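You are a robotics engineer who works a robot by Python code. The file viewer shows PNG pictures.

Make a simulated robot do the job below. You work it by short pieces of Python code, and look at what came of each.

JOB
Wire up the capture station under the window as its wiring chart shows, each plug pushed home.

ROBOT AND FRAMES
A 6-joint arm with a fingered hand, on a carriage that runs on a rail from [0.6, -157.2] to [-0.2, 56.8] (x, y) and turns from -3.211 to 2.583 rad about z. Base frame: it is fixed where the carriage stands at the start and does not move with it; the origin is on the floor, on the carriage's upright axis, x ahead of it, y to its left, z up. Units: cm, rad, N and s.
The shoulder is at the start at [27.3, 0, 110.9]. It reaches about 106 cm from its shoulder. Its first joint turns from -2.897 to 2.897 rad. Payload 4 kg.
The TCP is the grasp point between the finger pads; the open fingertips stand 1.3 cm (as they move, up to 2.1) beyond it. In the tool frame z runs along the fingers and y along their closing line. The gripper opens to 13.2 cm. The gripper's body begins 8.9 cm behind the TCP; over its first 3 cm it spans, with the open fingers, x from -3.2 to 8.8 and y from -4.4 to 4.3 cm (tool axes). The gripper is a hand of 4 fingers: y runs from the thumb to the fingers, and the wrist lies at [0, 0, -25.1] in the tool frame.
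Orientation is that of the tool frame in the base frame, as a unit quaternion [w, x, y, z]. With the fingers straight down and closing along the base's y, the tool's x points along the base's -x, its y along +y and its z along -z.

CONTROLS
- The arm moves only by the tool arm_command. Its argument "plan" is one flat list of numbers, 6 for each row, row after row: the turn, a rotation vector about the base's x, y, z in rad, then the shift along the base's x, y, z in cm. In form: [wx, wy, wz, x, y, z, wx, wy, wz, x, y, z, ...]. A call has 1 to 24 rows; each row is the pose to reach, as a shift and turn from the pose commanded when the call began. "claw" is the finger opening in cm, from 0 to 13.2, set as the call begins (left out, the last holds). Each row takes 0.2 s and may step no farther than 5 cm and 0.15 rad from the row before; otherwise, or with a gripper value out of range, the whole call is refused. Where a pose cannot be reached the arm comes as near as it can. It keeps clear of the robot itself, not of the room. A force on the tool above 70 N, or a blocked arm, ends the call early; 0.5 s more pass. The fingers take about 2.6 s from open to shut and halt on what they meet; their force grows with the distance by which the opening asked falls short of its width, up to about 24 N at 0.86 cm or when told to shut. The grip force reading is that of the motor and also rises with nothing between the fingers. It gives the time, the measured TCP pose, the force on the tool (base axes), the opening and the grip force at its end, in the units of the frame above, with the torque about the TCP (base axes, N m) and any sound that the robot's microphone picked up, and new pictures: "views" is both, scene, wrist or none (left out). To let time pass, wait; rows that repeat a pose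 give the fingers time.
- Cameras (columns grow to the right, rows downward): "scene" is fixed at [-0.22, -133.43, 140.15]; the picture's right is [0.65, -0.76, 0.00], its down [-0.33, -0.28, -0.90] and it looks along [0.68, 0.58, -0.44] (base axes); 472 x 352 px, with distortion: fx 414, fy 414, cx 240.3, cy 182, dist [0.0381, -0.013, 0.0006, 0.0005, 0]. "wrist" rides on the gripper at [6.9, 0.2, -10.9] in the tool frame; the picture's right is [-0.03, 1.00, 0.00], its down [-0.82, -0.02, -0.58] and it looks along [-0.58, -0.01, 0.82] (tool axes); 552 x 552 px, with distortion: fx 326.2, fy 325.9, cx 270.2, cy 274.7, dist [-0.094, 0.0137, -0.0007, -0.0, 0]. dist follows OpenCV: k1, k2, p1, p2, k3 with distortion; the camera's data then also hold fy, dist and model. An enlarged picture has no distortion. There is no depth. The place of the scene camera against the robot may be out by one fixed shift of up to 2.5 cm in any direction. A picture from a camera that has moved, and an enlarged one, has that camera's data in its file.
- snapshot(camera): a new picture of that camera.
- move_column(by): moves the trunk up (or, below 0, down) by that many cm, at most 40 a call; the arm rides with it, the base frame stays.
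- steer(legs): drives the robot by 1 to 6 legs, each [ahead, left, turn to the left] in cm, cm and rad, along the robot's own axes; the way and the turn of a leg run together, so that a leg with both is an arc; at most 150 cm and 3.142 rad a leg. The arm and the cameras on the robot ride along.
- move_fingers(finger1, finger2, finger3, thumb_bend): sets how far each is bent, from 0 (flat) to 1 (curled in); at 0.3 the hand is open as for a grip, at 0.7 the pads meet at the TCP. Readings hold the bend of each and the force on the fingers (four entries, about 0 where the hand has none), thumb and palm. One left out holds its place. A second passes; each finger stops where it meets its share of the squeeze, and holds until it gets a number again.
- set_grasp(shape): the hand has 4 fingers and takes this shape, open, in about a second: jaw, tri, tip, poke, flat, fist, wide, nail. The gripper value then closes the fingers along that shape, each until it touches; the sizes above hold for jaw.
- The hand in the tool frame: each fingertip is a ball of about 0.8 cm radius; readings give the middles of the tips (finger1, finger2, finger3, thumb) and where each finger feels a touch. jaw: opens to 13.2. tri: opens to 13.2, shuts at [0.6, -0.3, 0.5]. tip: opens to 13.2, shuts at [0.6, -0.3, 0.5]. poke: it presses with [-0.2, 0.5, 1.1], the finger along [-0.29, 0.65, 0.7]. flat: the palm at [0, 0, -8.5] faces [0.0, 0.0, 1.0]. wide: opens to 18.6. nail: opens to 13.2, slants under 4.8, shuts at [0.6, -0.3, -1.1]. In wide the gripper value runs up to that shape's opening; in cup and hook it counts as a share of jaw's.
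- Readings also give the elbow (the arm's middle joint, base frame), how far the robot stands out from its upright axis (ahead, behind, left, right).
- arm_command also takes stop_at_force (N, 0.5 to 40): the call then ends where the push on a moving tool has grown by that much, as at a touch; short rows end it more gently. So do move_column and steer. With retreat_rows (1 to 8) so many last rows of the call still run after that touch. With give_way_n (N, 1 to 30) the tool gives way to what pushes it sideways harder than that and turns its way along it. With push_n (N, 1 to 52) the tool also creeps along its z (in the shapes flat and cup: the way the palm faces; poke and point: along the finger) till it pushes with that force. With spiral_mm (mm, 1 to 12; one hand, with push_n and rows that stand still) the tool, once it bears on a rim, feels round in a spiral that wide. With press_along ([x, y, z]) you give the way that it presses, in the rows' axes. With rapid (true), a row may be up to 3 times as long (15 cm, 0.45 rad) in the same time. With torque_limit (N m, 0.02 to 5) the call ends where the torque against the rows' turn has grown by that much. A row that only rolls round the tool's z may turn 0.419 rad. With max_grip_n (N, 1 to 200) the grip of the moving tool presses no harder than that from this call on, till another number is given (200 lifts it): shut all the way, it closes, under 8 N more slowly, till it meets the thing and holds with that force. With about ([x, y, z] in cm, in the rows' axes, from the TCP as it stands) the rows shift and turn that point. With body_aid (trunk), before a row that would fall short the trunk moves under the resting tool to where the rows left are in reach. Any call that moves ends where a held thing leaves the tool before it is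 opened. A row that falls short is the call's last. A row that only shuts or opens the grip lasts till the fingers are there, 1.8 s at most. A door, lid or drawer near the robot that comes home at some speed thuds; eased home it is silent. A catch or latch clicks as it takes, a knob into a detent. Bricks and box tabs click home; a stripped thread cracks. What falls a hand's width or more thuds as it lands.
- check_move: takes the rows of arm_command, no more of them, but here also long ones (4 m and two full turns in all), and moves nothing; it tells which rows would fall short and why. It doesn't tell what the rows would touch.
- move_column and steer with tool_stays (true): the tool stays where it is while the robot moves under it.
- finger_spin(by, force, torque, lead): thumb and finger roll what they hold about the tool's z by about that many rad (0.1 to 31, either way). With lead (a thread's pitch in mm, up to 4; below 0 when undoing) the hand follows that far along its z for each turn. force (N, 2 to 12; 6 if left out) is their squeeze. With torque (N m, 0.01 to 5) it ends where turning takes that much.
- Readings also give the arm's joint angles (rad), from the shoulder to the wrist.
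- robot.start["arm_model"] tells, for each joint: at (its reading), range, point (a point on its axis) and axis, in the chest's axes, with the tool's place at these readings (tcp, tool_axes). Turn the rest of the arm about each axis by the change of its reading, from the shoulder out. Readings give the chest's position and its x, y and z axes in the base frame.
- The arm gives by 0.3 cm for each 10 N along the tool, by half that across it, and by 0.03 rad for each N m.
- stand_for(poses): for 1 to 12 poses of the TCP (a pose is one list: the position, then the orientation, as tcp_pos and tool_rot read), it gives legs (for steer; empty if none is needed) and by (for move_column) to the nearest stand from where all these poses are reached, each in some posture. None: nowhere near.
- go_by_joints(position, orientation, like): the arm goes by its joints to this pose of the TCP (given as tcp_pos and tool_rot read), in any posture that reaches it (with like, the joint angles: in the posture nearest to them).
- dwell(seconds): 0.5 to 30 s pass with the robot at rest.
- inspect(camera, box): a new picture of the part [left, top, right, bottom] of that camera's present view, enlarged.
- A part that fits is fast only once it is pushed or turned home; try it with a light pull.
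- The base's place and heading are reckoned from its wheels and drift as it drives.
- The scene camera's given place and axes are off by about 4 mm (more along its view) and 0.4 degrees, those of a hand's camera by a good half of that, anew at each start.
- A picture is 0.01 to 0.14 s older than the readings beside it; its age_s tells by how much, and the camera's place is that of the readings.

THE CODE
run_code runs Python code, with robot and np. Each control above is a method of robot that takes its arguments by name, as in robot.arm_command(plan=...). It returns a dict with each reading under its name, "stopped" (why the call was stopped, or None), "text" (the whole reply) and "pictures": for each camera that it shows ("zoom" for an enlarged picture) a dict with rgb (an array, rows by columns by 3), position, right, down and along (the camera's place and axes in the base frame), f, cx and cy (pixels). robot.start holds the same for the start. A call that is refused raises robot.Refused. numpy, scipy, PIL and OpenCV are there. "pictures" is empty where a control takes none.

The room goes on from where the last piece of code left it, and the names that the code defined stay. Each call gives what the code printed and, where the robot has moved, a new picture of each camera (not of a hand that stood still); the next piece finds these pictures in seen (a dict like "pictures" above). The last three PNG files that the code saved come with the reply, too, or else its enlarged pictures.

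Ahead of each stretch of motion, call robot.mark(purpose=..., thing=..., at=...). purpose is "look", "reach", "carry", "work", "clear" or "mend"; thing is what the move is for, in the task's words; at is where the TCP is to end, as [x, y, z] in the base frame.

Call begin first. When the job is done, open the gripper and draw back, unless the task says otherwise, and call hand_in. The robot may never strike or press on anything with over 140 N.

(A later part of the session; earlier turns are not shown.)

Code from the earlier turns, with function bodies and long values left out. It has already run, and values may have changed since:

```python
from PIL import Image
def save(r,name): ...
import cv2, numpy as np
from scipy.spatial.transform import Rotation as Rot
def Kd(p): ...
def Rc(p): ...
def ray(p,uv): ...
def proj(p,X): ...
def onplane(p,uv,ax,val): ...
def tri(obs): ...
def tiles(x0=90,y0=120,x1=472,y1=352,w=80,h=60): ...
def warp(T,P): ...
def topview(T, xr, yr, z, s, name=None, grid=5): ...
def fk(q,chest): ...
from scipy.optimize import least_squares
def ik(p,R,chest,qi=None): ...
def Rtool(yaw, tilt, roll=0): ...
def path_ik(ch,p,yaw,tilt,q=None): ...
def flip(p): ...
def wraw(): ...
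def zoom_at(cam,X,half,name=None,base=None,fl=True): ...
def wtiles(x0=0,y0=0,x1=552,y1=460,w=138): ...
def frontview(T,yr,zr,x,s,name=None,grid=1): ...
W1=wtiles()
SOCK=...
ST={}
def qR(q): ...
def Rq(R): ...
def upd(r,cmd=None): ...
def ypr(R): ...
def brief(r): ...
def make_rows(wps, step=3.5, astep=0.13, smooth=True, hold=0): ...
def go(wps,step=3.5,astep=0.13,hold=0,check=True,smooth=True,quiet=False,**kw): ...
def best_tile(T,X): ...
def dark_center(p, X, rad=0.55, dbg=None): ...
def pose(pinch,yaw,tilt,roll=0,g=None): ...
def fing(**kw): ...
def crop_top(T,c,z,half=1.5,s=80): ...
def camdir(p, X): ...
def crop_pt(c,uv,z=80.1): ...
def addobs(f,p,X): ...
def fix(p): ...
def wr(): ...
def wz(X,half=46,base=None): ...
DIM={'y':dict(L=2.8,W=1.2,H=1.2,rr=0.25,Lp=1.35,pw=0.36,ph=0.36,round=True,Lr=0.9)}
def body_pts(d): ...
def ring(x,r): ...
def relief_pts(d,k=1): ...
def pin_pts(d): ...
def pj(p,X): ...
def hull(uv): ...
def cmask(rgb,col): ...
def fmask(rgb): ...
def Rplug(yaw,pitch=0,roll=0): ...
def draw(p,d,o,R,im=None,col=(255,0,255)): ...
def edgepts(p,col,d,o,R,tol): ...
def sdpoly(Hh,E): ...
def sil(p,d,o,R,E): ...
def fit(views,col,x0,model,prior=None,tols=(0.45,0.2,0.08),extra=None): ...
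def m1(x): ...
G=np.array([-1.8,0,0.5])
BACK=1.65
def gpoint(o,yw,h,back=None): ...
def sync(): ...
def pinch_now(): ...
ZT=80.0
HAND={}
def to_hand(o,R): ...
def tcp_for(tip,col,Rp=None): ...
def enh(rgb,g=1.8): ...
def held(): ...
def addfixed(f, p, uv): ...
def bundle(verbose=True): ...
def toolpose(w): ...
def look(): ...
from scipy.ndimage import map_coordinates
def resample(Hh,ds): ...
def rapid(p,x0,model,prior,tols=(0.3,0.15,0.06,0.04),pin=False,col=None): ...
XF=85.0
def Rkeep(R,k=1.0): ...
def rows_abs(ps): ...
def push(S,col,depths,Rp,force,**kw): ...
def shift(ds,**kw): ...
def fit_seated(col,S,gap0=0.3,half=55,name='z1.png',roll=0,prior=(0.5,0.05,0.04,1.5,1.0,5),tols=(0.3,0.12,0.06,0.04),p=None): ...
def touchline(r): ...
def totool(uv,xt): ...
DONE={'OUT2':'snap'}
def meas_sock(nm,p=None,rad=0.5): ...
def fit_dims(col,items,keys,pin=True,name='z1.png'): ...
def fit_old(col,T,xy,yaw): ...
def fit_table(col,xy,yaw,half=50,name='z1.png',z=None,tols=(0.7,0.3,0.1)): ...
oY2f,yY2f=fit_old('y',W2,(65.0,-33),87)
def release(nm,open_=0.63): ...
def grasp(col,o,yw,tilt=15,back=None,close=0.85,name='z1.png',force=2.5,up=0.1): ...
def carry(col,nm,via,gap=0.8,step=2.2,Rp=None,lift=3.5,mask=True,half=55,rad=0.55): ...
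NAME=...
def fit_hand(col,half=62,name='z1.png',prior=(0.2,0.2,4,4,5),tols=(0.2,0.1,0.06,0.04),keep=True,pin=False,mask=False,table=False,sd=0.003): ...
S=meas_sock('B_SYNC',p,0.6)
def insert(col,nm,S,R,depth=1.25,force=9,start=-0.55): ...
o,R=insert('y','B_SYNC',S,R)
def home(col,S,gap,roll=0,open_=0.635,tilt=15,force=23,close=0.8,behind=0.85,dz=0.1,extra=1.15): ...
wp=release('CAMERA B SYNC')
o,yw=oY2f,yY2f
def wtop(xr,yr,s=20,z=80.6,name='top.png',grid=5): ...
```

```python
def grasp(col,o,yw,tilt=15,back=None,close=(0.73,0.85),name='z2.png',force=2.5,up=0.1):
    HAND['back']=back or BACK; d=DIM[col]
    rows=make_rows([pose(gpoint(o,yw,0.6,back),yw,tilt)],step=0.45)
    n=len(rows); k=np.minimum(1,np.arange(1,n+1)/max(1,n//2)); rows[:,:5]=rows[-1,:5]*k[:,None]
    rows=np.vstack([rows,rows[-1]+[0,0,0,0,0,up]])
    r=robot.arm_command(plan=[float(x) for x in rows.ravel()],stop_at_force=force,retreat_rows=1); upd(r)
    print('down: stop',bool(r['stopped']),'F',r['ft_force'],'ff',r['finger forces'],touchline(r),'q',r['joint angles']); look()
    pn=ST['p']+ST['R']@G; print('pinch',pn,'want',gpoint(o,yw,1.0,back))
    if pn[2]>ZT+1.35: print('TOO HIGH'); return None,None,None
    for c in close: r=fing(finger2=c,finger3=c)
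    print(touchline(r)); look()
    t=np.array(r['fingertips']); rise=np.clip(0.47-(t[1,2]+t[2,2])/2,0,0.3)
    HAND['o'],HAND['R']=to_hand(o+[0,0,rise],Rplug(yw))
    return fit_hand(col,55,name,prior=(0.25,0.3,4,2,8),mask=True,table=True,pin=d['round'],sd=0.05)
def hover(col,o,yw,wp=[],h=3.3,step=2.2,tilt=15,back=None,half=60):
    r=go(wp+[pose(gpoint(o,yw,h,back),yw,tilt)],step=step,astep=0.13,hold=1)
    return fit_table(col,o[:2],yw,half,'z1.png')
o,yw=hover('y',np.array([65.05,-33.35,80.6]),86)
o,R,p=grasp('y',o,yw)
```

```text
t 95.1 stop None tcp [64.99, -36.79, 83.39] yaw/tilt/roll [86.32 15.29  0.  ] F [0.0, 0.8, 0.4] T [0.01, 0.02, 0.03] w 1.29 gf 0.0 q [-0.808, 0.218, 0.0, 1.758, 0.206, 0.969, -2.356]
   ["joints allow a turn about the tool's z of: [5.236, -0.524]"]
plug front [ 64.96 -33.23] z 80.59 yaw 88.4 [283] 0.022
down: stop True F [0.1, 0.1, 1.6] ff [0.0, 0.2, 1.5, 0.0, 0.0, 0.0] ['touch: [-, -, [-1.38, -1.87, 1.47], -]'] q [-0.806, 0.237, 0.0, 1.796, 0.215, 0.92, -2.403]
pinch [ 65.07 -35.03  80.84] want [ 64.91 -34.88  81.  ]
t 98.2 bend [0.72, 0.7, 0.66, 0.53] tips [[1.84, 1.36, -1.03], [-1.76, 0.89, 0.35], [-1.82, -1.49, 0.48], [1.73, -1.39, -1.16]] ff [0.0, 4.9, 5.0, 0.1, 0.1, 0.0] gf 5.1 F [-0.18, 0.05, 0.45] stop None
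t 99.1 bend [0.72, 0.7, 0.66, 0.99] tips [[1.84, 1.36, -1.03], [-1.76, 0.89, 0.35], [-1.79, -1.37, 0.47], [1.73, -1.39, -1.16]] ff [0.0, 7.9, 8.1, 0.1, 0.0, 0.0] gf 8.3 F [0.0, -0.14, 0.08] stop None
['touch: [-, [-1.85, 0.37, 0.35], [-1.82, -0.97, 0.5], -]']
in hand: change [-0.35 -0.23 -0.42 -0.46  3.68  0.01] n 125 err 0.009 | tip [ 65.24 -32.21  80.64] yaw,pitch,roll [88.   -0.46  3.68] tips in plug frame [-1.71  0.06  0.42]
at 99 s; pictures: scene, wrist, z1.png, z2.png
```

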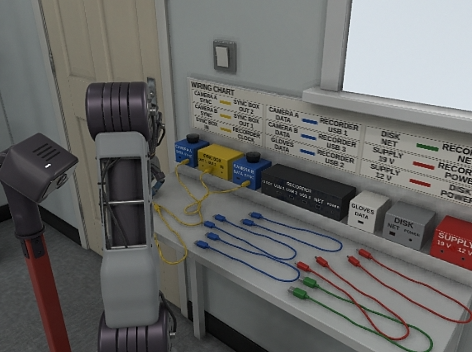

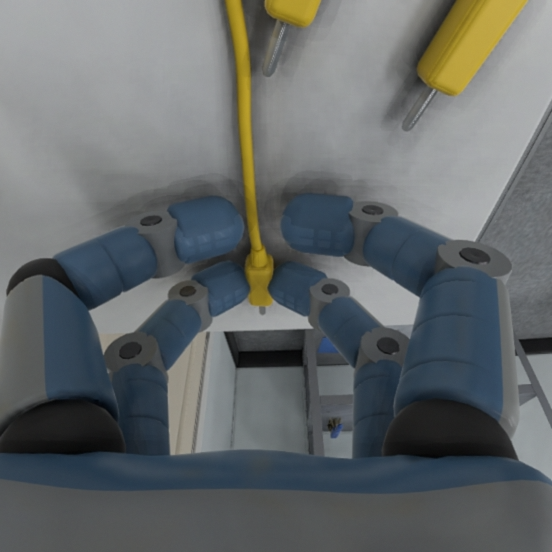

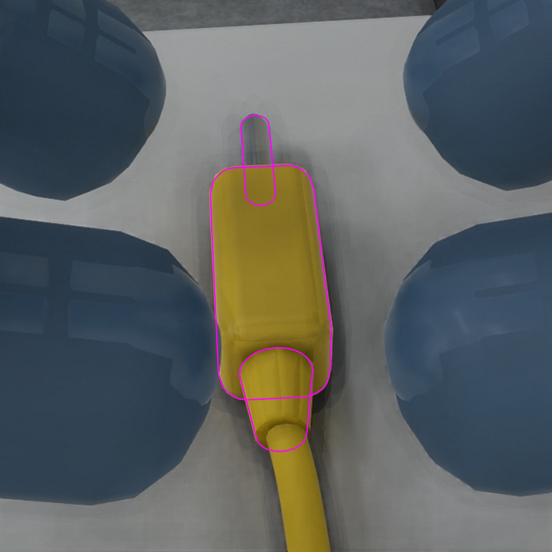

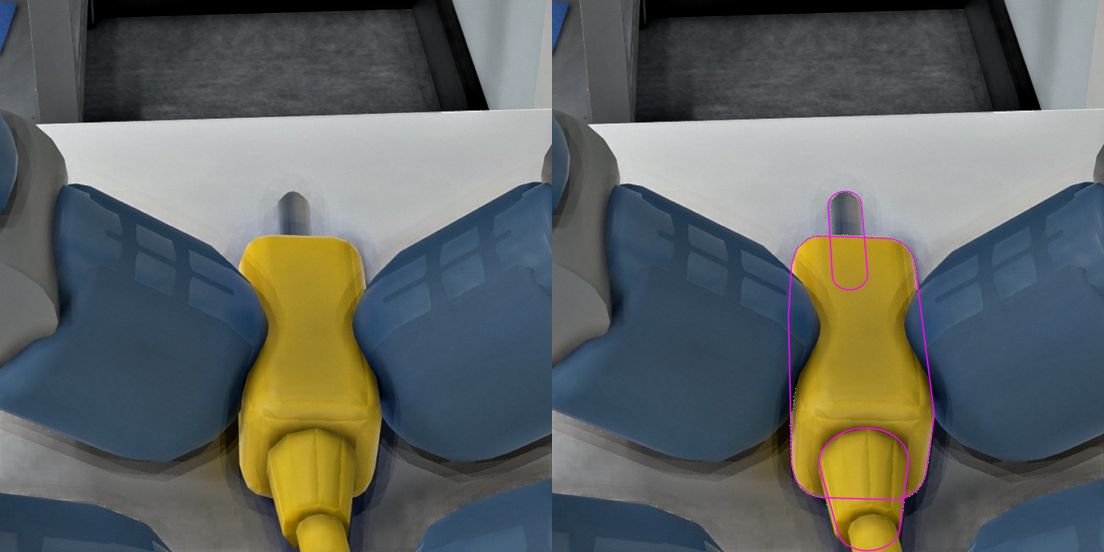

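```python
o,R,p=carry('y','OUT1',[pose((67,-37,88),62,15),pose((73,-42,89),20,15)],step=2.3)
S=meas_sock('OUT1',p,0.6)
```

```text
t 102.8 stop None tcp [79.34, -42.84, 86.45] yaw/tilt/roll [ 0.2  15.63 -0.26] F [0.2, 0.7, -0.5] T [-0.02, 0.02, -0.02] w 1.32 gf 9.1 q [-0.709, 0.347, 0.0, 1.492, -0.204, 1.107, -0.78]
   ['touch: [-, [-1.83, 0.3, 0.42], [-1.82, -0.91, 0.55], -]', "joints allow a turn about the tool's z of: [3.665, -2.094]"]
[0.1, 8.1, 8.1, 0.1, 0.0, 0.0]
in hand: change [ 0.02  0.    0.38  0.6  -0.31  0.  ] n 123 err 0.007 | tip [ 84.41 -43.22  85.98] yaw,pitch,roll [0.34 0.62 3.17] tips in plug frame [-1.71 -0.    0.35]
socket OUT1 [ 85.   -43.53  86.09] size [0.47 0.46]
at 103 s; pictures: scene, wrist, z1.png
```

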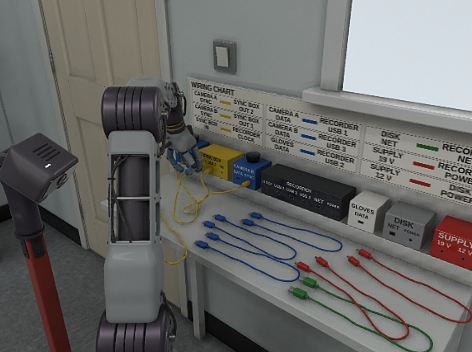

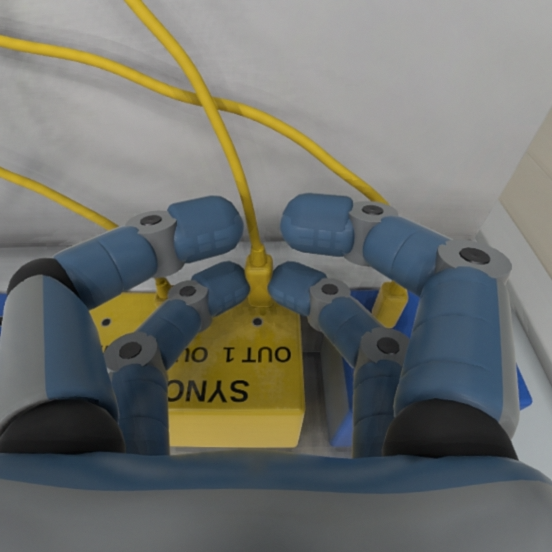

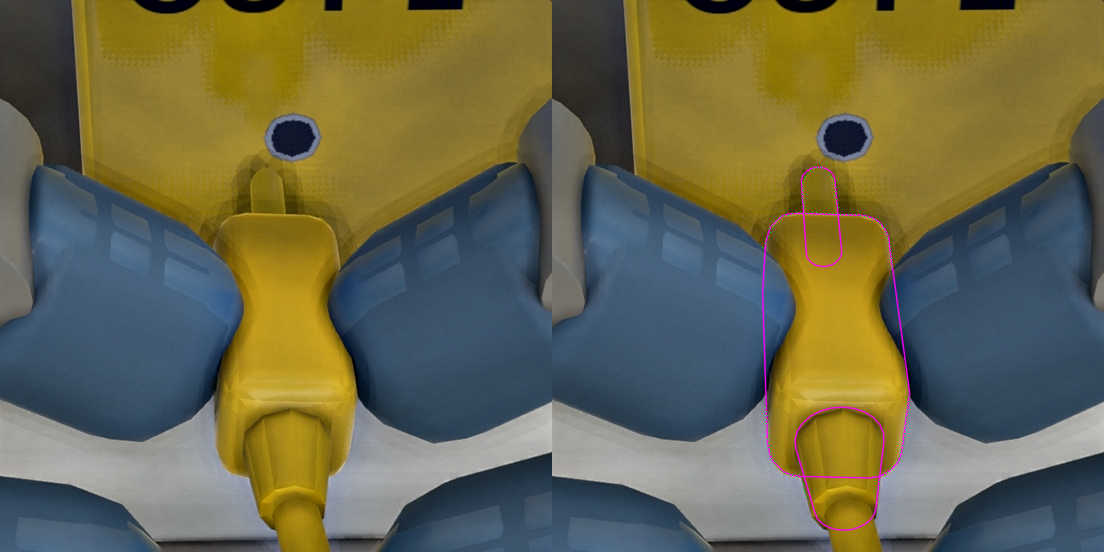

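```python
def plug_in(col,nm,S,R,depth=1.25,force=9,need=0.45,start=-0.55,**kw):
    o,R=insert(col,nm,S,R,depth,force,start)
    tip=o+R@[DIM[col]['Lp'],0,0]; dep=tip[0]-XF
    if dep<need or abs(tip[1]-S[1])>0.3: print('NOT IN',dep); return None
    Image.open('z1.png').save('z0.png')
    roll=Rot.from_matrix(R).as_euler('ZYX',degrees=True)[2]
    r=home(col,S,DIM[col]['Lp']-dep,roll=roll,**kw)
    if 'heard' in r['text']: DONE[nm]='snap'
    return r
r=plug_in('y','OUT1',S,R)
```

```text
t 105.0 stop None tcp [80.94, -43.11, 86.64] yaw/tilt/roll [ 0.08 14.82 -0.24] F [-7.9, -0.2, 0.0] T [0.02, 0.01, 0.02] w 1.32 gf 8.3 q [-0.682, 0.375, 0.0, 1.44, -0.185, 1.136, -0.817]
   ['touch: [-, [-1.8, 0.27, 0.46], [-1.74, -0.92, 0.52], -]', "joints allow a turn about the tool's z of: [3.84, -2.094]"]
   ff [0.1, 8.8, 8.3, 0.0, 0.0, 0.1] mean None
in hand: change [-0.06 -0.02  0.84 -1.35  1.13 -0.  ] n 97 err 0.007 | tip [ 85.74 -43.59  86.22] yaw,pitch,roll [ 1.31 -1.43  4.28] tips in plug frame [-1.65 -0.03  0.38]
t 105.9 bend [0.72, 0.63, 0.62, 0.56] tips [[1.84, 1.36, -1.03], [-1.82, 2.0, 0.42], [-1.78, -2.06, 0.51], [1.73, -1.39, -1.16]] ff [0.0, 0.1, 0.1, 0.1, 0.1, 0.0] gf 0.0 F [-2.24, 0.17, -0.07] stop None
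seated: gap,dy,dz,yaw,pitch,roll [0.5  0.13 0.03 1.32 1.31 5.59] 174 0.008
t 107.7 bend [0.72, 0.71, 0.71, 0.56] tips [[1.84, 1.36, -1.03], [-1.8, 0.87, 0.05], [-1.83, -0.88, 0.01], [1.73, -1.39, -1.16]] ff [0.0, 5.0, 3.5, 0.1, 0.0, 0.1] gf 4.0 F [-0.15, 0.15, -0.35] stop None
['touch: [-, [-2.11, 0.44, -0.02], [-1.98, -0.15, 0.01], -]']
t 109.8 stop stopped in row 8: the force on the tool changed by as much as was asked; the commanded pose now lies on the row's line, as far along as the tool got tcp [79.78, -43.57, 85.64] yaw/tilt/roll [-0.14 14.71 -0.21] F [-5.4, 0.0, 0.3] T [0.01, -0.02, 0.04] w 1.32 gf 8.3 q [-0.691, 0.353, 0.0, 1.501, -0.188, 1.1, -0.798]
   ['touch: [-, [-2.07, 0.49, 0.12], [-2.15, -0.25, -0.02], -]', "joints allow a turn about the tool's z of: [3.665, -2.094]", 'heard: snap', "stopped in row 8: the force on the tool changed by as much as was asked; the commanded pose now lies on the row's line, as far along as the tool got"]
   ff [0.0, 8.8, 6.9, 0.0, 0.0, 0.1] mean None
SNAP
at 110 s; pictures: scene, wrist, z0.png, z1.png, z2.png
```

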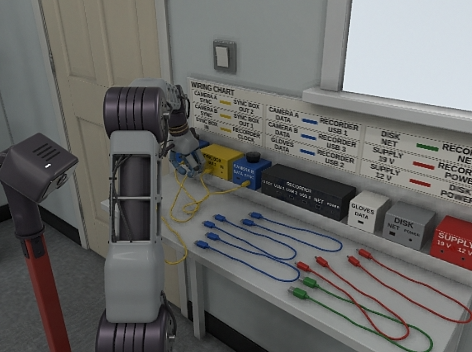

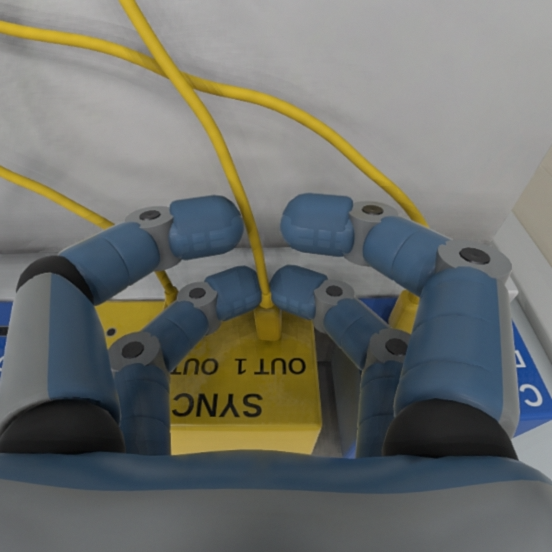

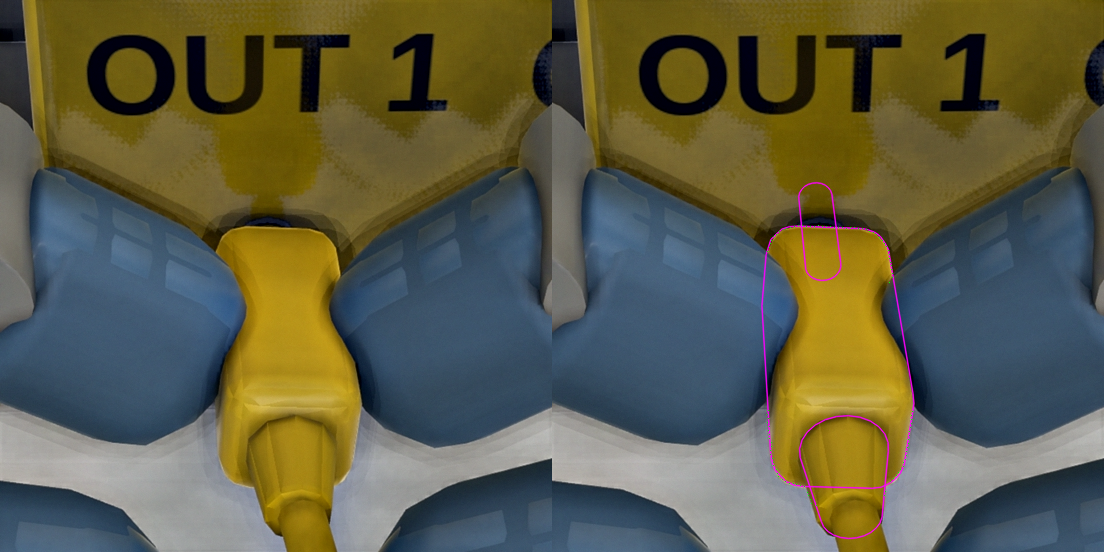

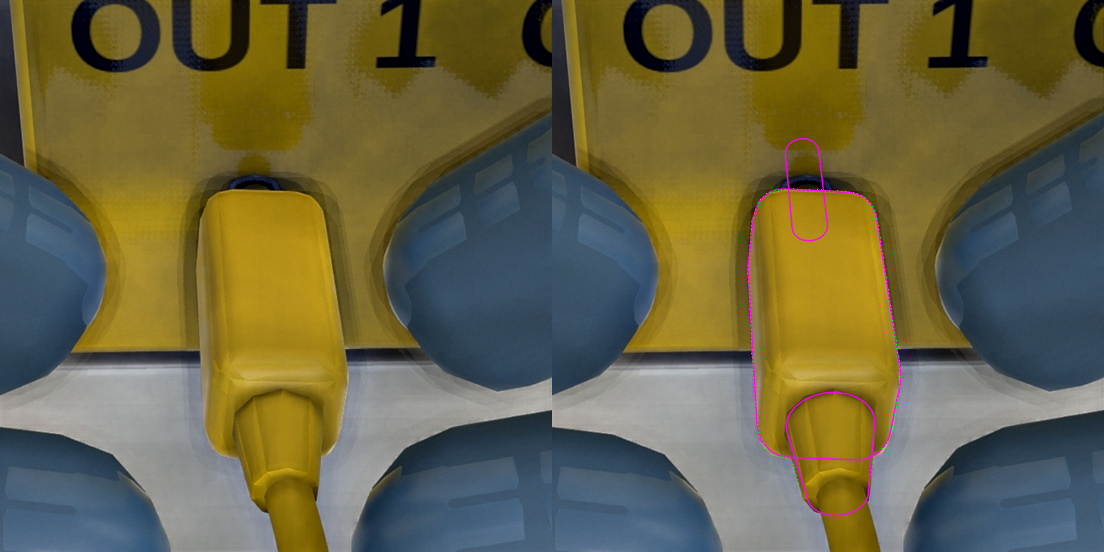

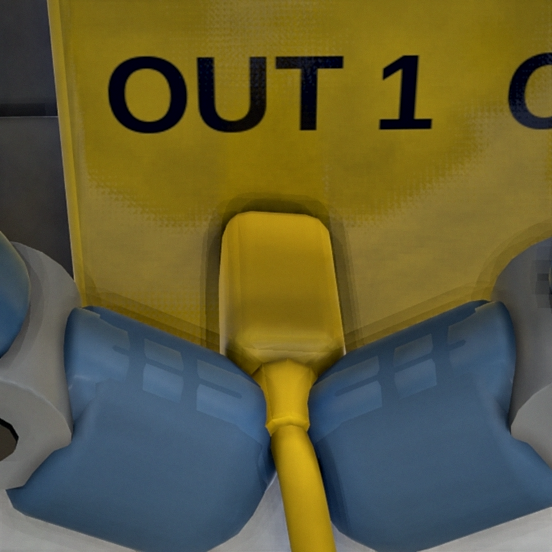

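```python
wp=release('SYNC BOX OUT 1',0.62)
robot.mark(purpose='reach',thing='front plug of the rear red cable',at=[75.9,-104,81])
r=go(wp+[pose((72,-50,95),35,15),pose((70,-54,95),55,15)],step=2.8,astep=0.13)
r=robot.steer(legs=[[0,-48,0]]); upd(r); brief(r); print(r['robot x, y, heading'],r['chest position'])
look(); W5=wtop((54,88),(-125,-85),26)
```

```text
t 111.1 bend [0.72, 0.63, 0.62, 0.57] tips [[1.84, 1.36, -1.03], [-1.84, 2.03, 0.26], [-1.79, -2.22, 0.37], [1.73, -1.39, -1.16]] ff [0.0, 0.0, 3.7, 0.0, 0.0, 0.0] gf 2.3 F [-2.36, 0.71, 0.66] stop None
t 113.3 stop None tcp [68.94, -55.44, 94.86] yaw/tilt/roll [55.15 15.31  0.04] F [-0.1, -0.8, -0.1] T [0.02, 0.01, 0.01] w 1.31 gf 0.0 q [-0.482, -0.065, 0.0, 1.785, 0.131, 1.185, -2.072]
   ["joints allow a turn about the tool's z of: [5.061, -0.873]"]
t 116.2 stop None tcp [69.18, -103.41, 94.93] yaw/tilt/roll [54.8  15.22  0.14] F [0.9, 0.1, 0.8] T [0.0, 0.03, -0.01] w 1.31 gf 0.0 q [-0.483, -0.065, 0.0, 1.784, 0.129, 1.187, -2.066]
[0.32, -128.03, 0.009] [31.09, -127.22, 78.21]
at 116 s; pictures: scene, wrist, top.png
```

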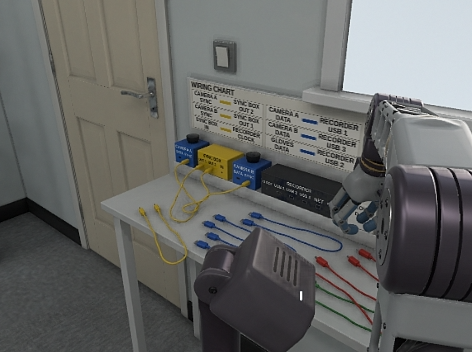

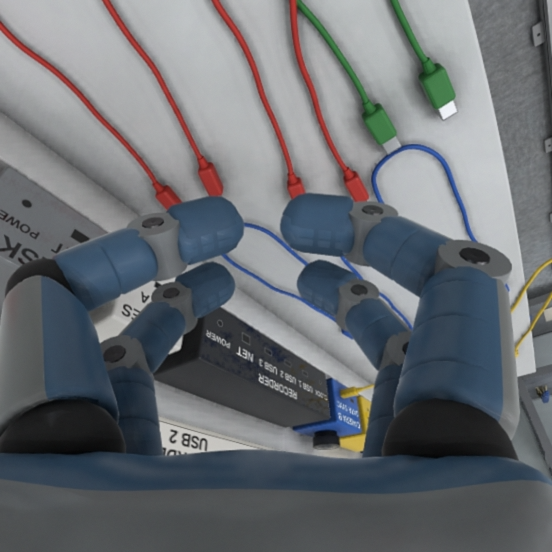

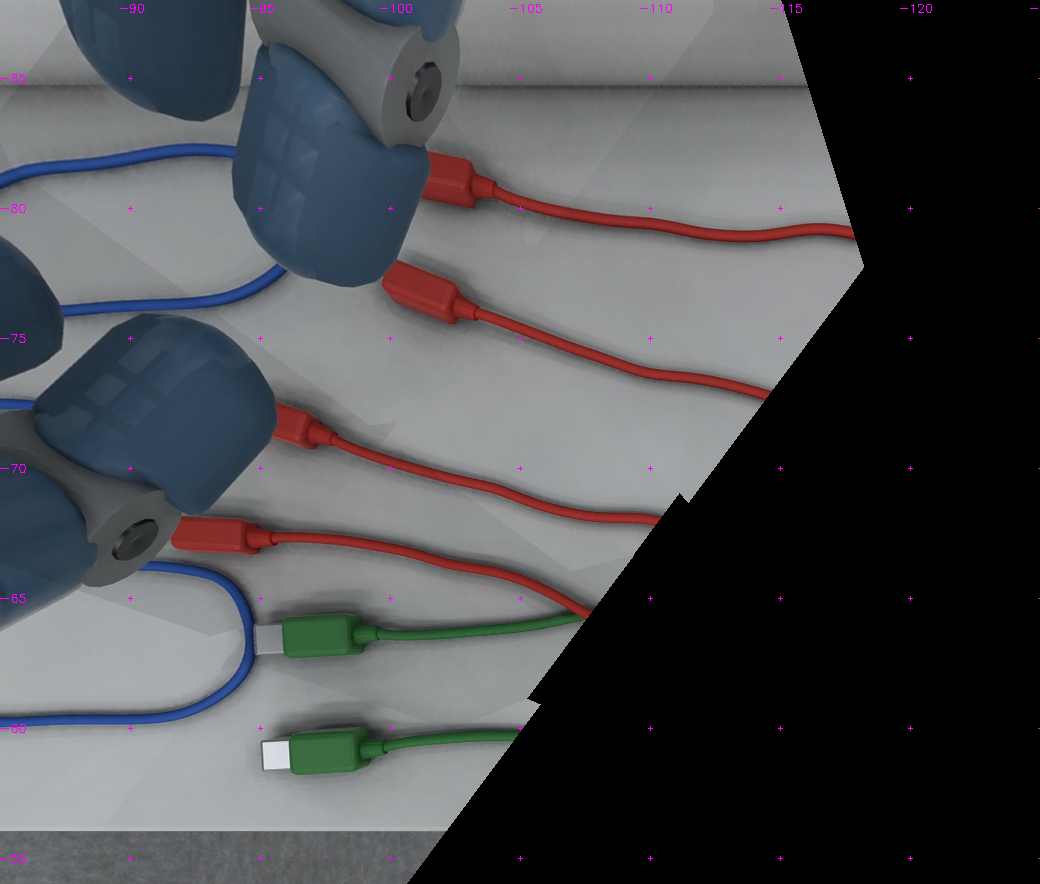

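```python
ZS=86.11
def sock_xy(nm,rad=0.9,half=46):
    S=np.array([XF,SOCK[nm],ZS]); p=wz(S,half,ST['w']); dbg=[]
    uv,Xn,sz=dark_center(p,S,rad,dbg); X=onplane(p,uv,2,ZS); print(nm,'on plane',Xn,sz,'by height',X); return X,dbg[0]
SOCK.update({'D_POW':-110.8,'R_POW':-90.7,'R_NET':-86.5})
a,d1=sock_xy('D_POW')
pz=wz((XF,-88.5,ZS),46); Image.fromarray(enh(pz['rgb'])).save('z2.png')
DIM['r']=dict(L=2.8,W=1.4,H=1.4,rr=0.33,Lp=1.0,pw=0.55,ph=0.55,round=True,Lr=0.82,r1=0.42,r2=0.28)
DIM['g']=dict(L=2.8,W=1.7,H=1.4,rr=0.3,Lp=1.2,pw=1.15,ph=0.85,round=False,Lr=0.82,r1=0.42,r2=0.28)
pg1=wz((59,-97.3,80.7),55); pg2=wz((63.5,-97.3,80.7),55)
pr1=flip(fix(best_tile(W1,np.array([67.3,-93.5,80.7])))); pr2=flip(fix(best_tile(W1,np.array([76.7,-101.3,80.7]))))
fit_dims('g',[(pg1,(59,-96.2),92),(pg2,(63.5,-96),91)],['L','W','H','rr','Lp','pw','ph'],name='z1.png')
fit_dims('r',[(pr1,(67.3,-92.3),87),(pr2,(77.1,-100.2),70)],['L','W','H','rr','Lp','pw'],name='z3.png')
```

```text
D_POW on plane [  85.   -110.35   86.25] [0.66 0.65] by height [  85.17 -110.35   86.11]
[ 59.05 -96.5   93.45   2.8    1.67   1.42   0.29   1.12   1.08   0.82] 201 0.01
[ 63.52 -96.24  93.24   2.82   1.65   1.41   0.29   1.13   1.07   0.83] 185 0.01
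[ 67.21 -91.95  86.95   2.75   1.31   1.36   0.4    1.     0.54] 74 0.014
[ 77.03 -99.88  68.41   2.8    1.33   1.35   0.37   1.01   0.49] 68 0.014
at 116 s; pictures: z2.png, z1.png, z3.png
```

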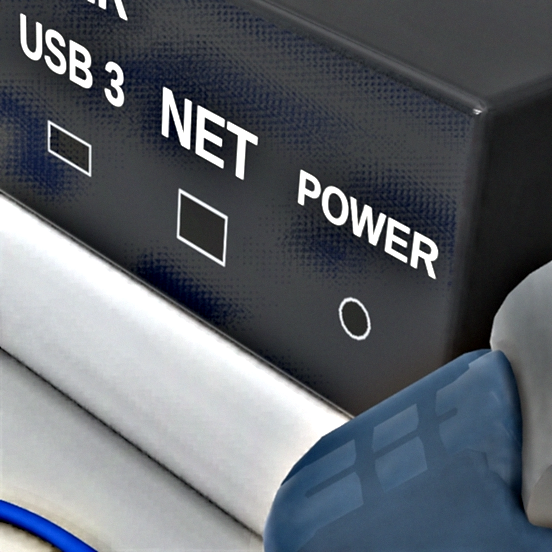

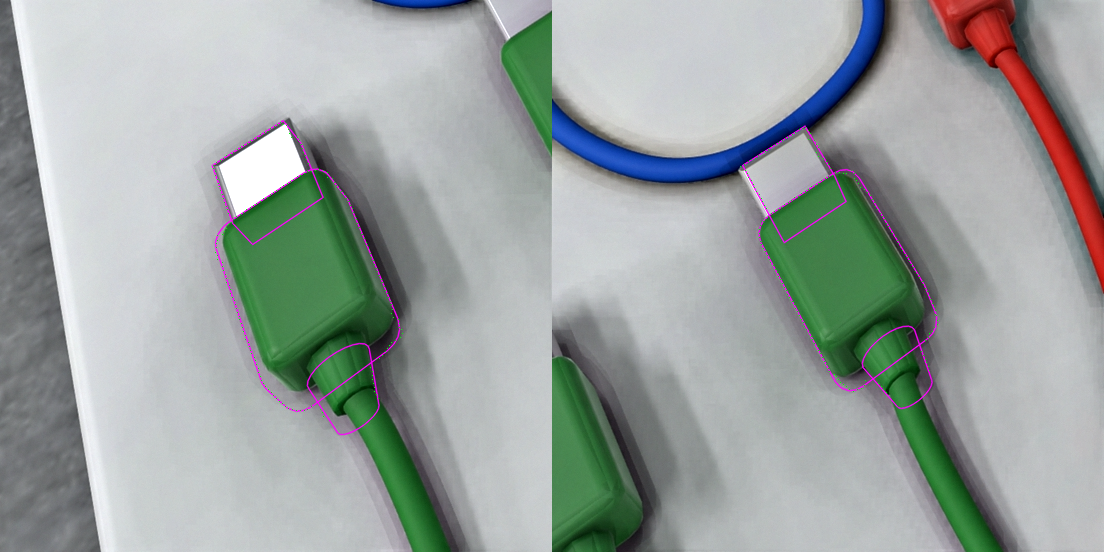

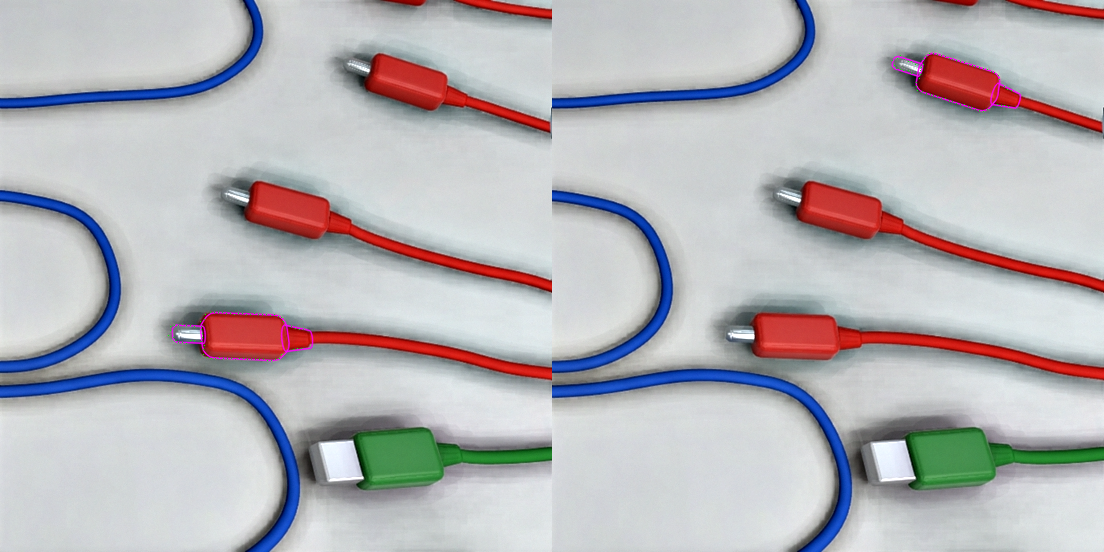

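```python
for nm,uv in (('R_POW',(355,318)),('R_NET',(202,227)),('USB3',(70,148))): print(nm,onplane(pz,uv,2,ZS))
def dims_mask(col,items,keys,name='z1.png'):
    ims=[]
    for p_,xy,yw_ in items:
        d0=DIM[col]
        def m(x):
            d=dict(d0); d.update(dict(zip(keys,x[3:]))); return d,np.r_[x[:2],ZT+d['H']/2],Rplug(x[2])
        x,n,e=fit([p_],col,np.r_[xy,yw_,[d0[k] for k in keys]],m,prior=[2,2,20]+[0.5]*len(keys),tols=(0.5,0.25,0.1,0.06))
        print(x,n,round(e,3)); ims.append(draw(p_,*m(x),enh(p_['rgb'],1.2)))
    Image.fromarray(np.hstack(ims)).save(name)
pg3=flip(fix(best_tile(W1,np.array([63.3,-97.5,80.7]))))
dims_mask('g',[(pg1,(59,-96.4),92),(pg2,(63.5,-96.2),92),(pg3,(63.3,-96.5),91)],['L','W','H','rr','r1','r2'])
s=save(robot.inspect(camera='scene',box=[330,70,450,160]),'z2.png')
q=np.array(ST['r']['joint angles']); print(fk(q,np.array(ST['r']['chest position']))[2][5], proj(s,fk(q,np.array(ST['r']['chest position']))[2][5]+[1,-0.3,-0.2]))
```

```text
R_POW [ 85.22 -90.52  86.11]
R_NET [ 85.21 -86.33  86.11]
USB3 [ 85.22 -82.14  86.11]
[ 59.04 -96.51  94.08   2.48   1.44   1.32   0.19   0.41   0.28] [246] 0.018
[ 63.47 -96.25  93.34   2.53   1.52   1.4    0.29   0.4    0.25] [230] 0.01
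[ 63.31 -96.5   92.84   2.28   1.49   1.     0.2    0.37   0.23] [118] 0.019
[  65.64 -109.09  119.19] [244.82 198.59]
at 116 s; pictures: z1.png, z2.png
```

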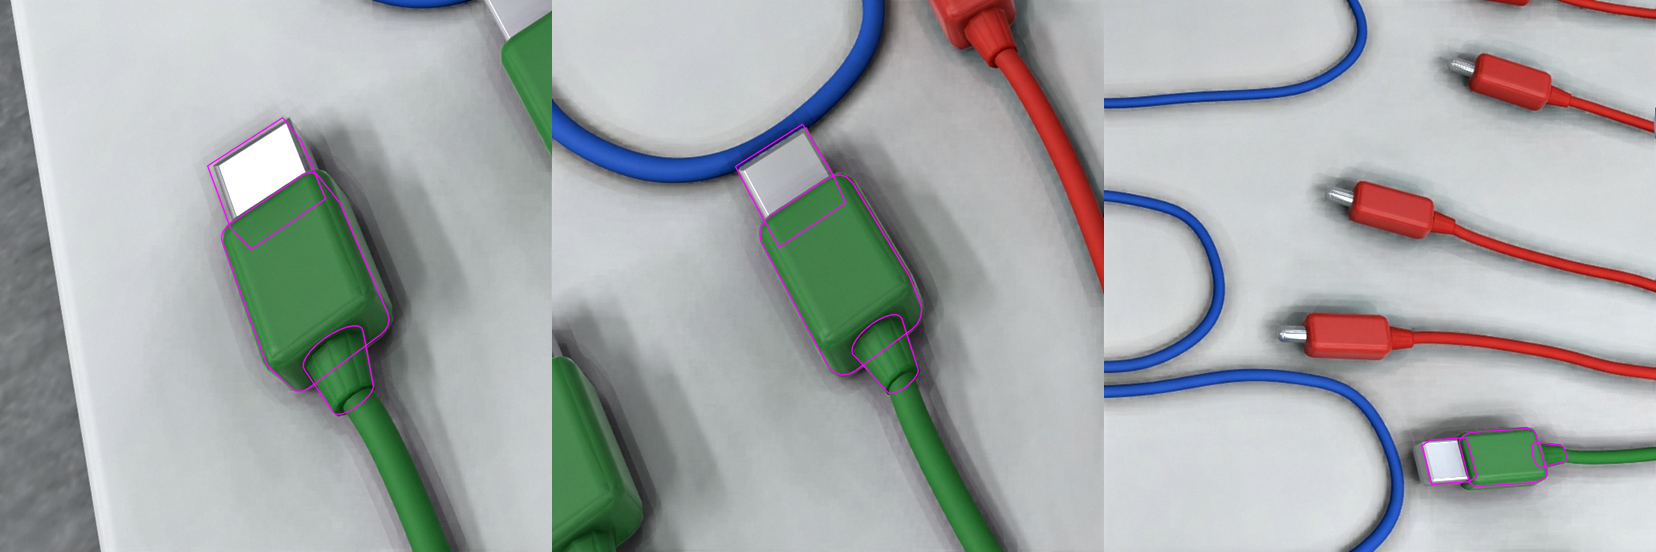

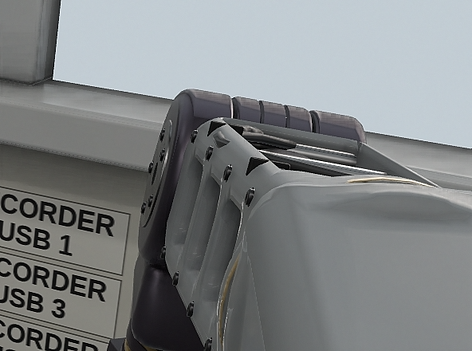

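```python
XF=85.2
SOCK.update({'R_POW':-90.52,'R_NET':-86.33,'USB3':-82.13,'D_POW':-110.4,'D_NET':-106.2,'19V':-117.2,'12V':-121.4})
DIM['g'].update(L=2.55,W=1.54,H=1.4,rr=0.29,r1=0.4,r2=0.25,Lp=1.15,pw=1.1,ph=0.82)
DIM['r'].update(L=2.7,W=1.3,H=1.3,rr=0.32,r1=0.4,r2=0.26)
o,yw=hover('r',np.array([77.3,-99.7,80.65]),68.5)
pr=wz(o+Rplug(yw)@[-1.2,0,0],55,ST['w'])
pr3=flip(fix(best_tile([p['nom'] for p in W5],np.array([67.3,-93.5,80.7]))))
dims_mask('r',[(pr,o[:2],yw),(pr2,(77.03,-99.9),68.4),(pr1,(67.2,-92),87)],['L','W','H','rr','r1','r2'],name='z2.png')
```

```text
t 118.2 stop None tcp [75.84, -102.84, 83.51] yaw/tilt/roll [68.38 14.89  0.03] F [0.3, 0.1, 0.2] T [0.02, 0.01, 0.0] w 1.31 gf 0.1 q [-0.398, 0.15, 0.0, 1.843, 0.225, 0.976, -2.468]
   ["joints allow a turn about the tool's z of: [5.411, -0.524]"]
plug front [ 77.17 -99.82] z 80.65 yaw 68.5 [306] 0.023
[ 77.17 -99.83  68.4    2.71   1.25   1.3    0.26   0.41   0.28] [334] 0.006
[ 77.02 -99.97  68.43   2.67   1.18   1.26   0.26   0.38   0.23] [100] 0.011
[ 67.26 -92.02  86.85   2.58   1.22   1.07   0.19   0.41   0.24] [111] 0.015
at 118 s; pictures: scene, wrist, z1.png, z2.png
```

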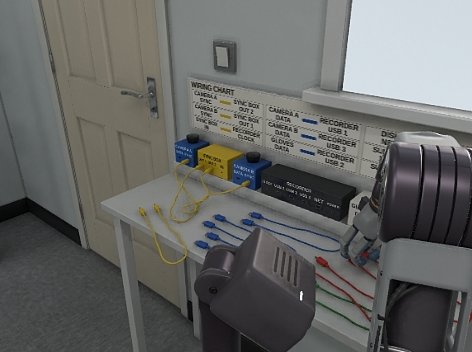

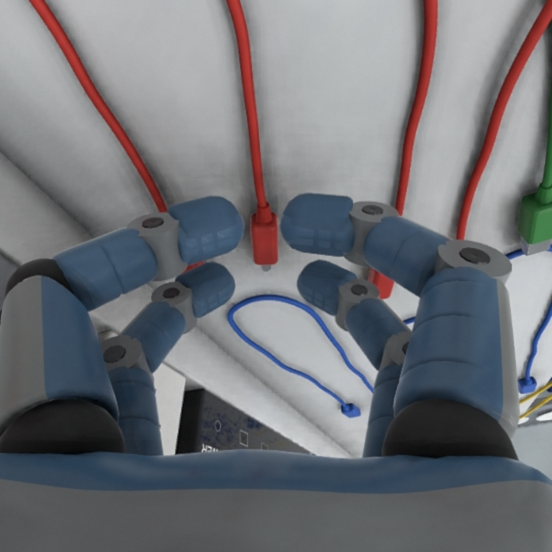

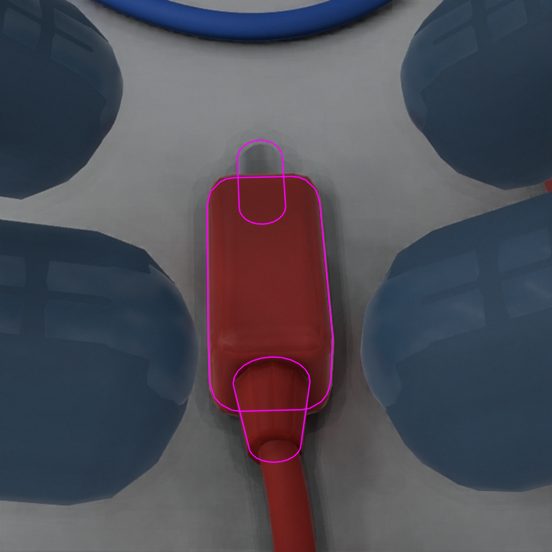

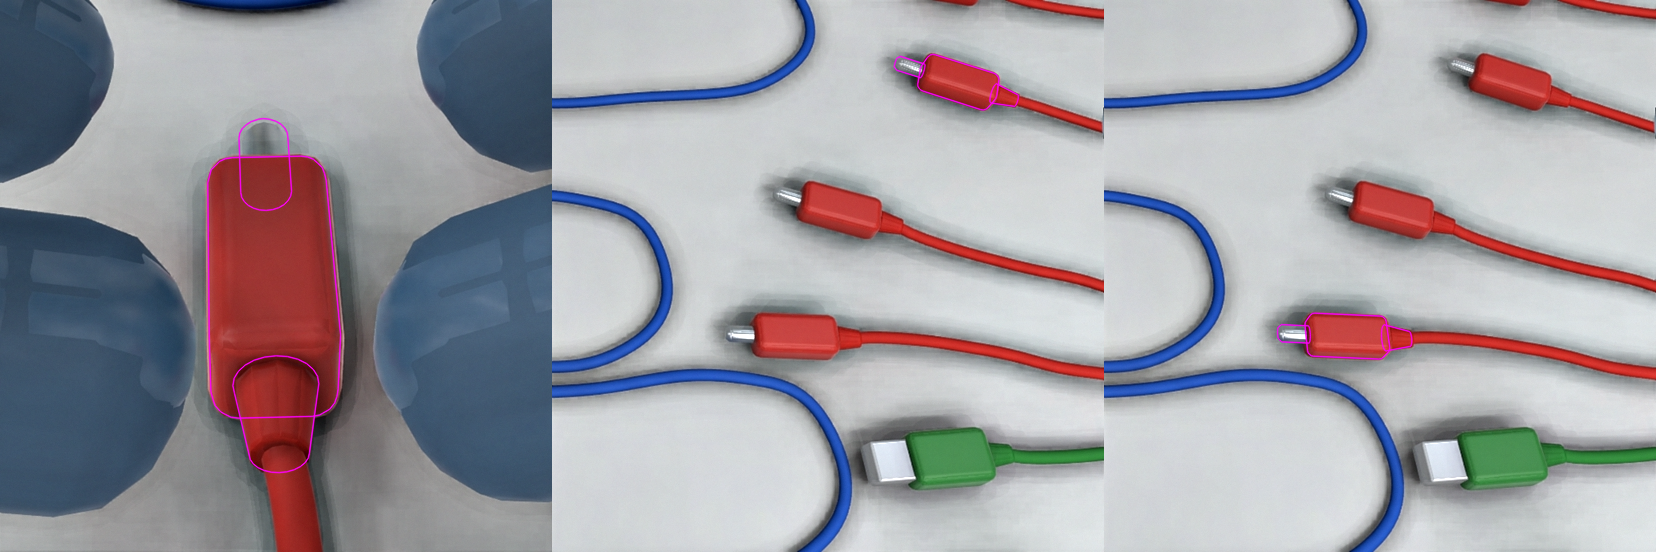

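```python
DIM['r'].update(L=2.75,W=1.28,H=1.29,rr=0.29,r1=0.41,r2=0.28,Lp=0.97,pw=0.54,ph=0.54)
import inspect as _i
RW={'wL':1.0,'cap':4}
def rapid(p,x0,model,prior,tols=(0.3,0.15,0.06,0.04),pin=False,col=None):
    lab=cv2.GaussianBlur(cv2.cvtColor(p['rgb'],cv2.COLOR_RGB2LAB).astype(np.float32),(0,0),1.2)
    fm=cv2.dilate(cv2.morphologyEx(fmask(p['rgb']).astype(np.uint8),cv2.MORPH_OPEN,np.ones((9,9))),np.ones((11,11)))
    x=np.array(x0,float); h,w=fm.shape
    for tol in tols:
        d,o,R=model(x); sc=p['f']/((o-p['position'])@p['along'])
        Hb=hull(pj(p,body_pts(d)@R.T+o)); Hr=hull(pj(p,relief_pts(d)@R.T+o)); Hp=hull(pj(p,pin_pts(d)@R.T+o))
        sets=[]
        P,N=resample(Hb,4); k=sdpoly(Hr,P)>4; sets.append((body_pts,P[k],N[k]))
        P,N=resample(Hr,4); a=pj(p,np.array([[-d['L']-d['Lr']*0.8,0,0],[0,0,0]])@R.T+o); k=(sdpoly(Hb,P)>4)&((P-a[0])@(a[1]-a[0])>0); sets.append((relief_pts,P[k],N[k]))
        if pin and tol<0.11:
            P,N=resample(Hp,4); k=sdpoly(Hb,P)>4; sets.append((pin_pts,P[k],N[k]))
        S=[]
        for fn,P,N in sets:
            if len(P)==0: continue
            wL,cap=(1.0,6) if fn is pin_pts else (RW['wL'],RW['cap'])
            t=np.arange(-tol*sc-1,tol*sc+1.01,0.5); Q=P[:,None]+N[:,None]*t[None,:,None]
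            Lv=np.stack([map_coordinates(lab[...,c],[Q[...,1],Q[...,0]],order=1,mode='nearest')*(wL if c==0 else 1) for c in range(3)],-1)
            g=np.linalg.norm(np.gradient(Lv,axis=1),axis=2)*2
            bad=map_coordinates(fm,[Q[...,1],Q[...,0]],order=0,mode='constant',cval=1)>0; g[bad]=0
            gs=np.minimum(g,cap)+0.05*g; gs=gs*np.exp(-0.5*(t/(tol*sc))**2)
            j=gs.argmax(1); gm=g[np.arange(len(P)),j]
            for _ in range(8):
                jj=np.clip(j[:,None]+[-1,0,1],0,len(t)-1); j=jj[np.arange(len(P)),np.take_along_axis(g,jj,1).argmax(1)]
            E=Q[np.arange(len(P)),j]
            k=(gm>1.0)&(bad.mean(1)<0.3); 
            if k.any(): S.append((fn,E[k]))
        def f(x):
            d,o,R=model(x); c=tol*3
            q=np.concatenate([sdpoly(hull(pj(p,fn(d)@R.T+o)),E) for fn,E in S])/sc/0.1
            return np.r_[np.sign(q)*np.sqrt(c*c*np.log1p((q/c)**2)),(x-np.array(x0))/np.array(prior)*0.5]
        s=least_squares(f,x,x_scale='jac',max_nfev=20); x=s.x
    return x,np.vstack([E for _,E in S]),float(np.sqrt(np.mean(s.fun**2))*0.1)
RW.update(wL=0.4,cap=8)
o,yw=fit_table('r',o[:2],yw,60,None)
o,R,p=grasp('r',o,yw)
```

```text
plug front [ 77.18 -99.81] z 80.64 yaw 68.4 [308] 0.015
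down: stop True F [0.7, 0.2, 3.6] ff [0.0, 1.5, 1.1, 0.0, 0.0, 0.0] ['touch: [-, [-1.43, 2.02, 1.55], [-1.4, -2.05, 1.51], -]'] q [-0.398, 0.169, 0.0, 1.887, 0.237, 0.911, -2.487]
pinch [  76.66 -101.3    81.08] want [  76.57 -101.35   81.  ]
t 121.0 bend [0.72, 0.67, 0.67, 0.98] tips [[1.84, 1.36, -1.03], [-1.76, 1.31, 0.56], [-1.78, -1.31, 0.44], [1.73, -1.39, -1.16]] ff [0.0, 2.9, 2.8, 0.0, 0.0, 0.1] gf 3.0 F [-0.2, 0.46, 1.46] stop None
t 121.9 bend [0.72, 0.68, 0.68, 0.94] tips [[1.84, 1.36, -1.03], [-1.8, 1.15, 0.38], [-1.83, -1.18, 0.38], [1.73, -1.39, -1.16]] ff [0.0, 7.6, 7.3, 0.0, 0.1, 0.0] gf 7.9 F [-0.01, 0.0, 1.04] stop None
['touch: [-, [-1.78, 0.59, 0.48], [-1.73, -0.75, 0.48], -]']
in hand: change [-0.16 -0.    0.21 -2.07 -0.24  0.02] n 142 err 0.008 | tip [ 77.47 -99.06  80.66] yaw,pitch,roll [68.66 -2.07 -0.24] tips in plug frame [-1.35  0.01  0.3 ]
at 122 s; pictures: scene, wrist, z2.png
```

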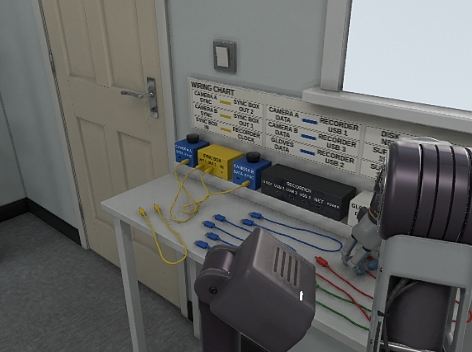

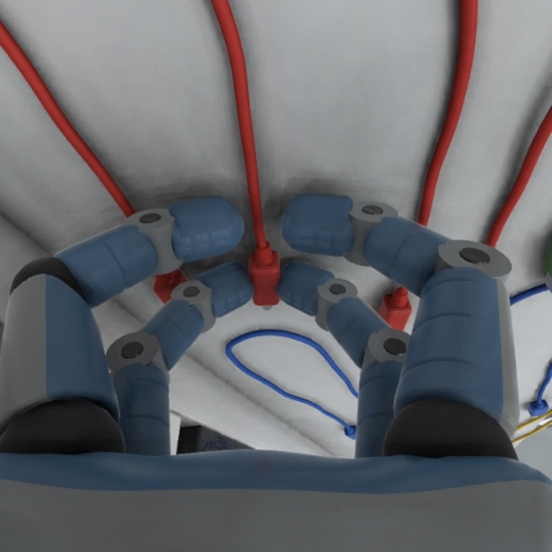

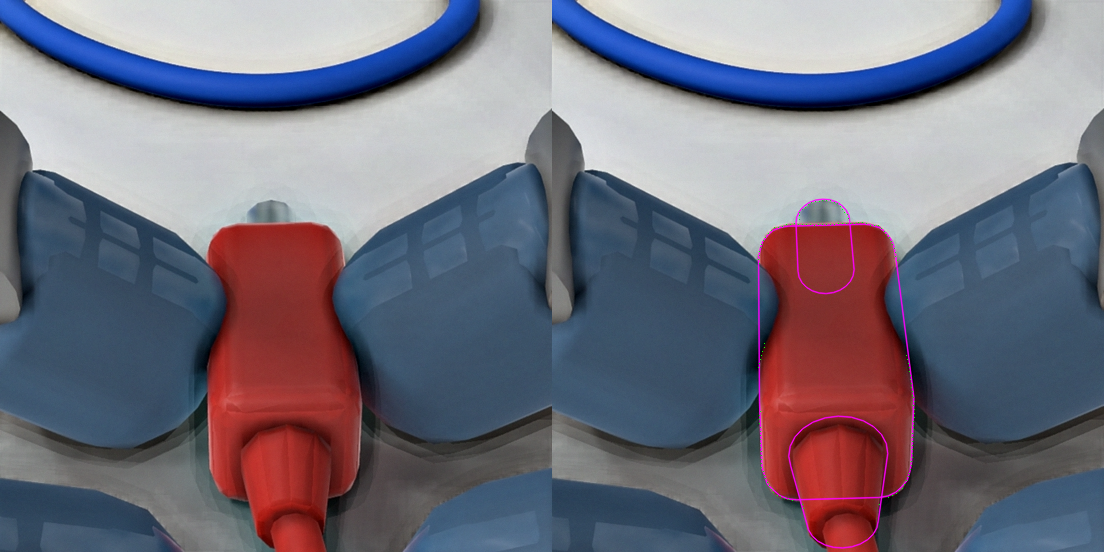

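```python
def tune(col,keys,pin=True,name='z2.png'):
    # plug still flat on the table in the pinch: tune sizes with pitch 0
    look(); o0,R0=held(); e=Rot.from_matrix(R0).as_euler('ZYX',degrees=True); c0=o0+R0@[-1.6,0,0]; p=wz(o0+R0@[-0.3,0,0],50,ST['w']); d0=DIM[col]
    def m(x):
        d=dict(d0); d.update(dict(zip(keys,x[4:]))); R=Rplug(x[2],0,x[3]); return d,np.r_[x[:2],c0[2]]+R@[1.6,0,0],R
    x,E,er=rapid(p,np.r_[c0[:2],e[0],e[2],[d0[k] for k in keys]],m,[0.3,0.3,3,3]+[0.15]*len(keys),tols=(0.1,0.06,0.04),pin=pin)
    d,o,R=m(x); print(dict(zip(keys,np.round(x[4:],3))),round(er,3)); DIM[col].update(d); HAND['o'],HAND['R']=to_hand(o,R)
    Image.fromarray(draw(p,d,o,R,enh(p['rgb'],1.3))).save(name)
tune('r',['L','W','Lp'])
RW.update(wL=1.0,cap=4)
o,R,p=carry('r','12V',[pose((76,-106,87.5),45,15),pose((76.5,-116,88),12,15)],step=2.3)
S=meas_sock('12V',p,0.7)
```

```text
{'L': np.float64(2.712), 'W': np.float64(1.277), 'Lp': np.float64(0.862)} 0.007
t 125.2 stop None tcp [80.43, -121.67, 86.49] yaw/tilt/roll [-0.03 15.29 -0.23] F [-0.3, 1.0, 0.1] T [0.02, 0.01, 0.03] w 1.32 gf 7.2 q [-0.127, 0.059, 0.0, 1.874, -0.049, 0.946, -1.41]
   ['touch: [-, [-1.83, 0.61, 0.4], [-1.84, -0.8, 0.41], -]', "joints allow a turn about the tool's z of: [4.363, -1.571]"]
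[0.0, 7.2, 6.9, 0.0, 0.0, 0.0]
in hand: change [ 0.02  0.   -0.18 -0.08  0.18 -0.  ] n 156 err 0.007 | tip [  84.45 -121.75   86.29] yaw,pitch,roll [-0.01  0.11 -0.27] tips in plug frame [-1.31  0.01  0.28]
socket 12V [  85.2  -121.43   86.19] size [0.79 0.66]
at 125 s; pictures: scene, wrist, z2.png, z1.png
```

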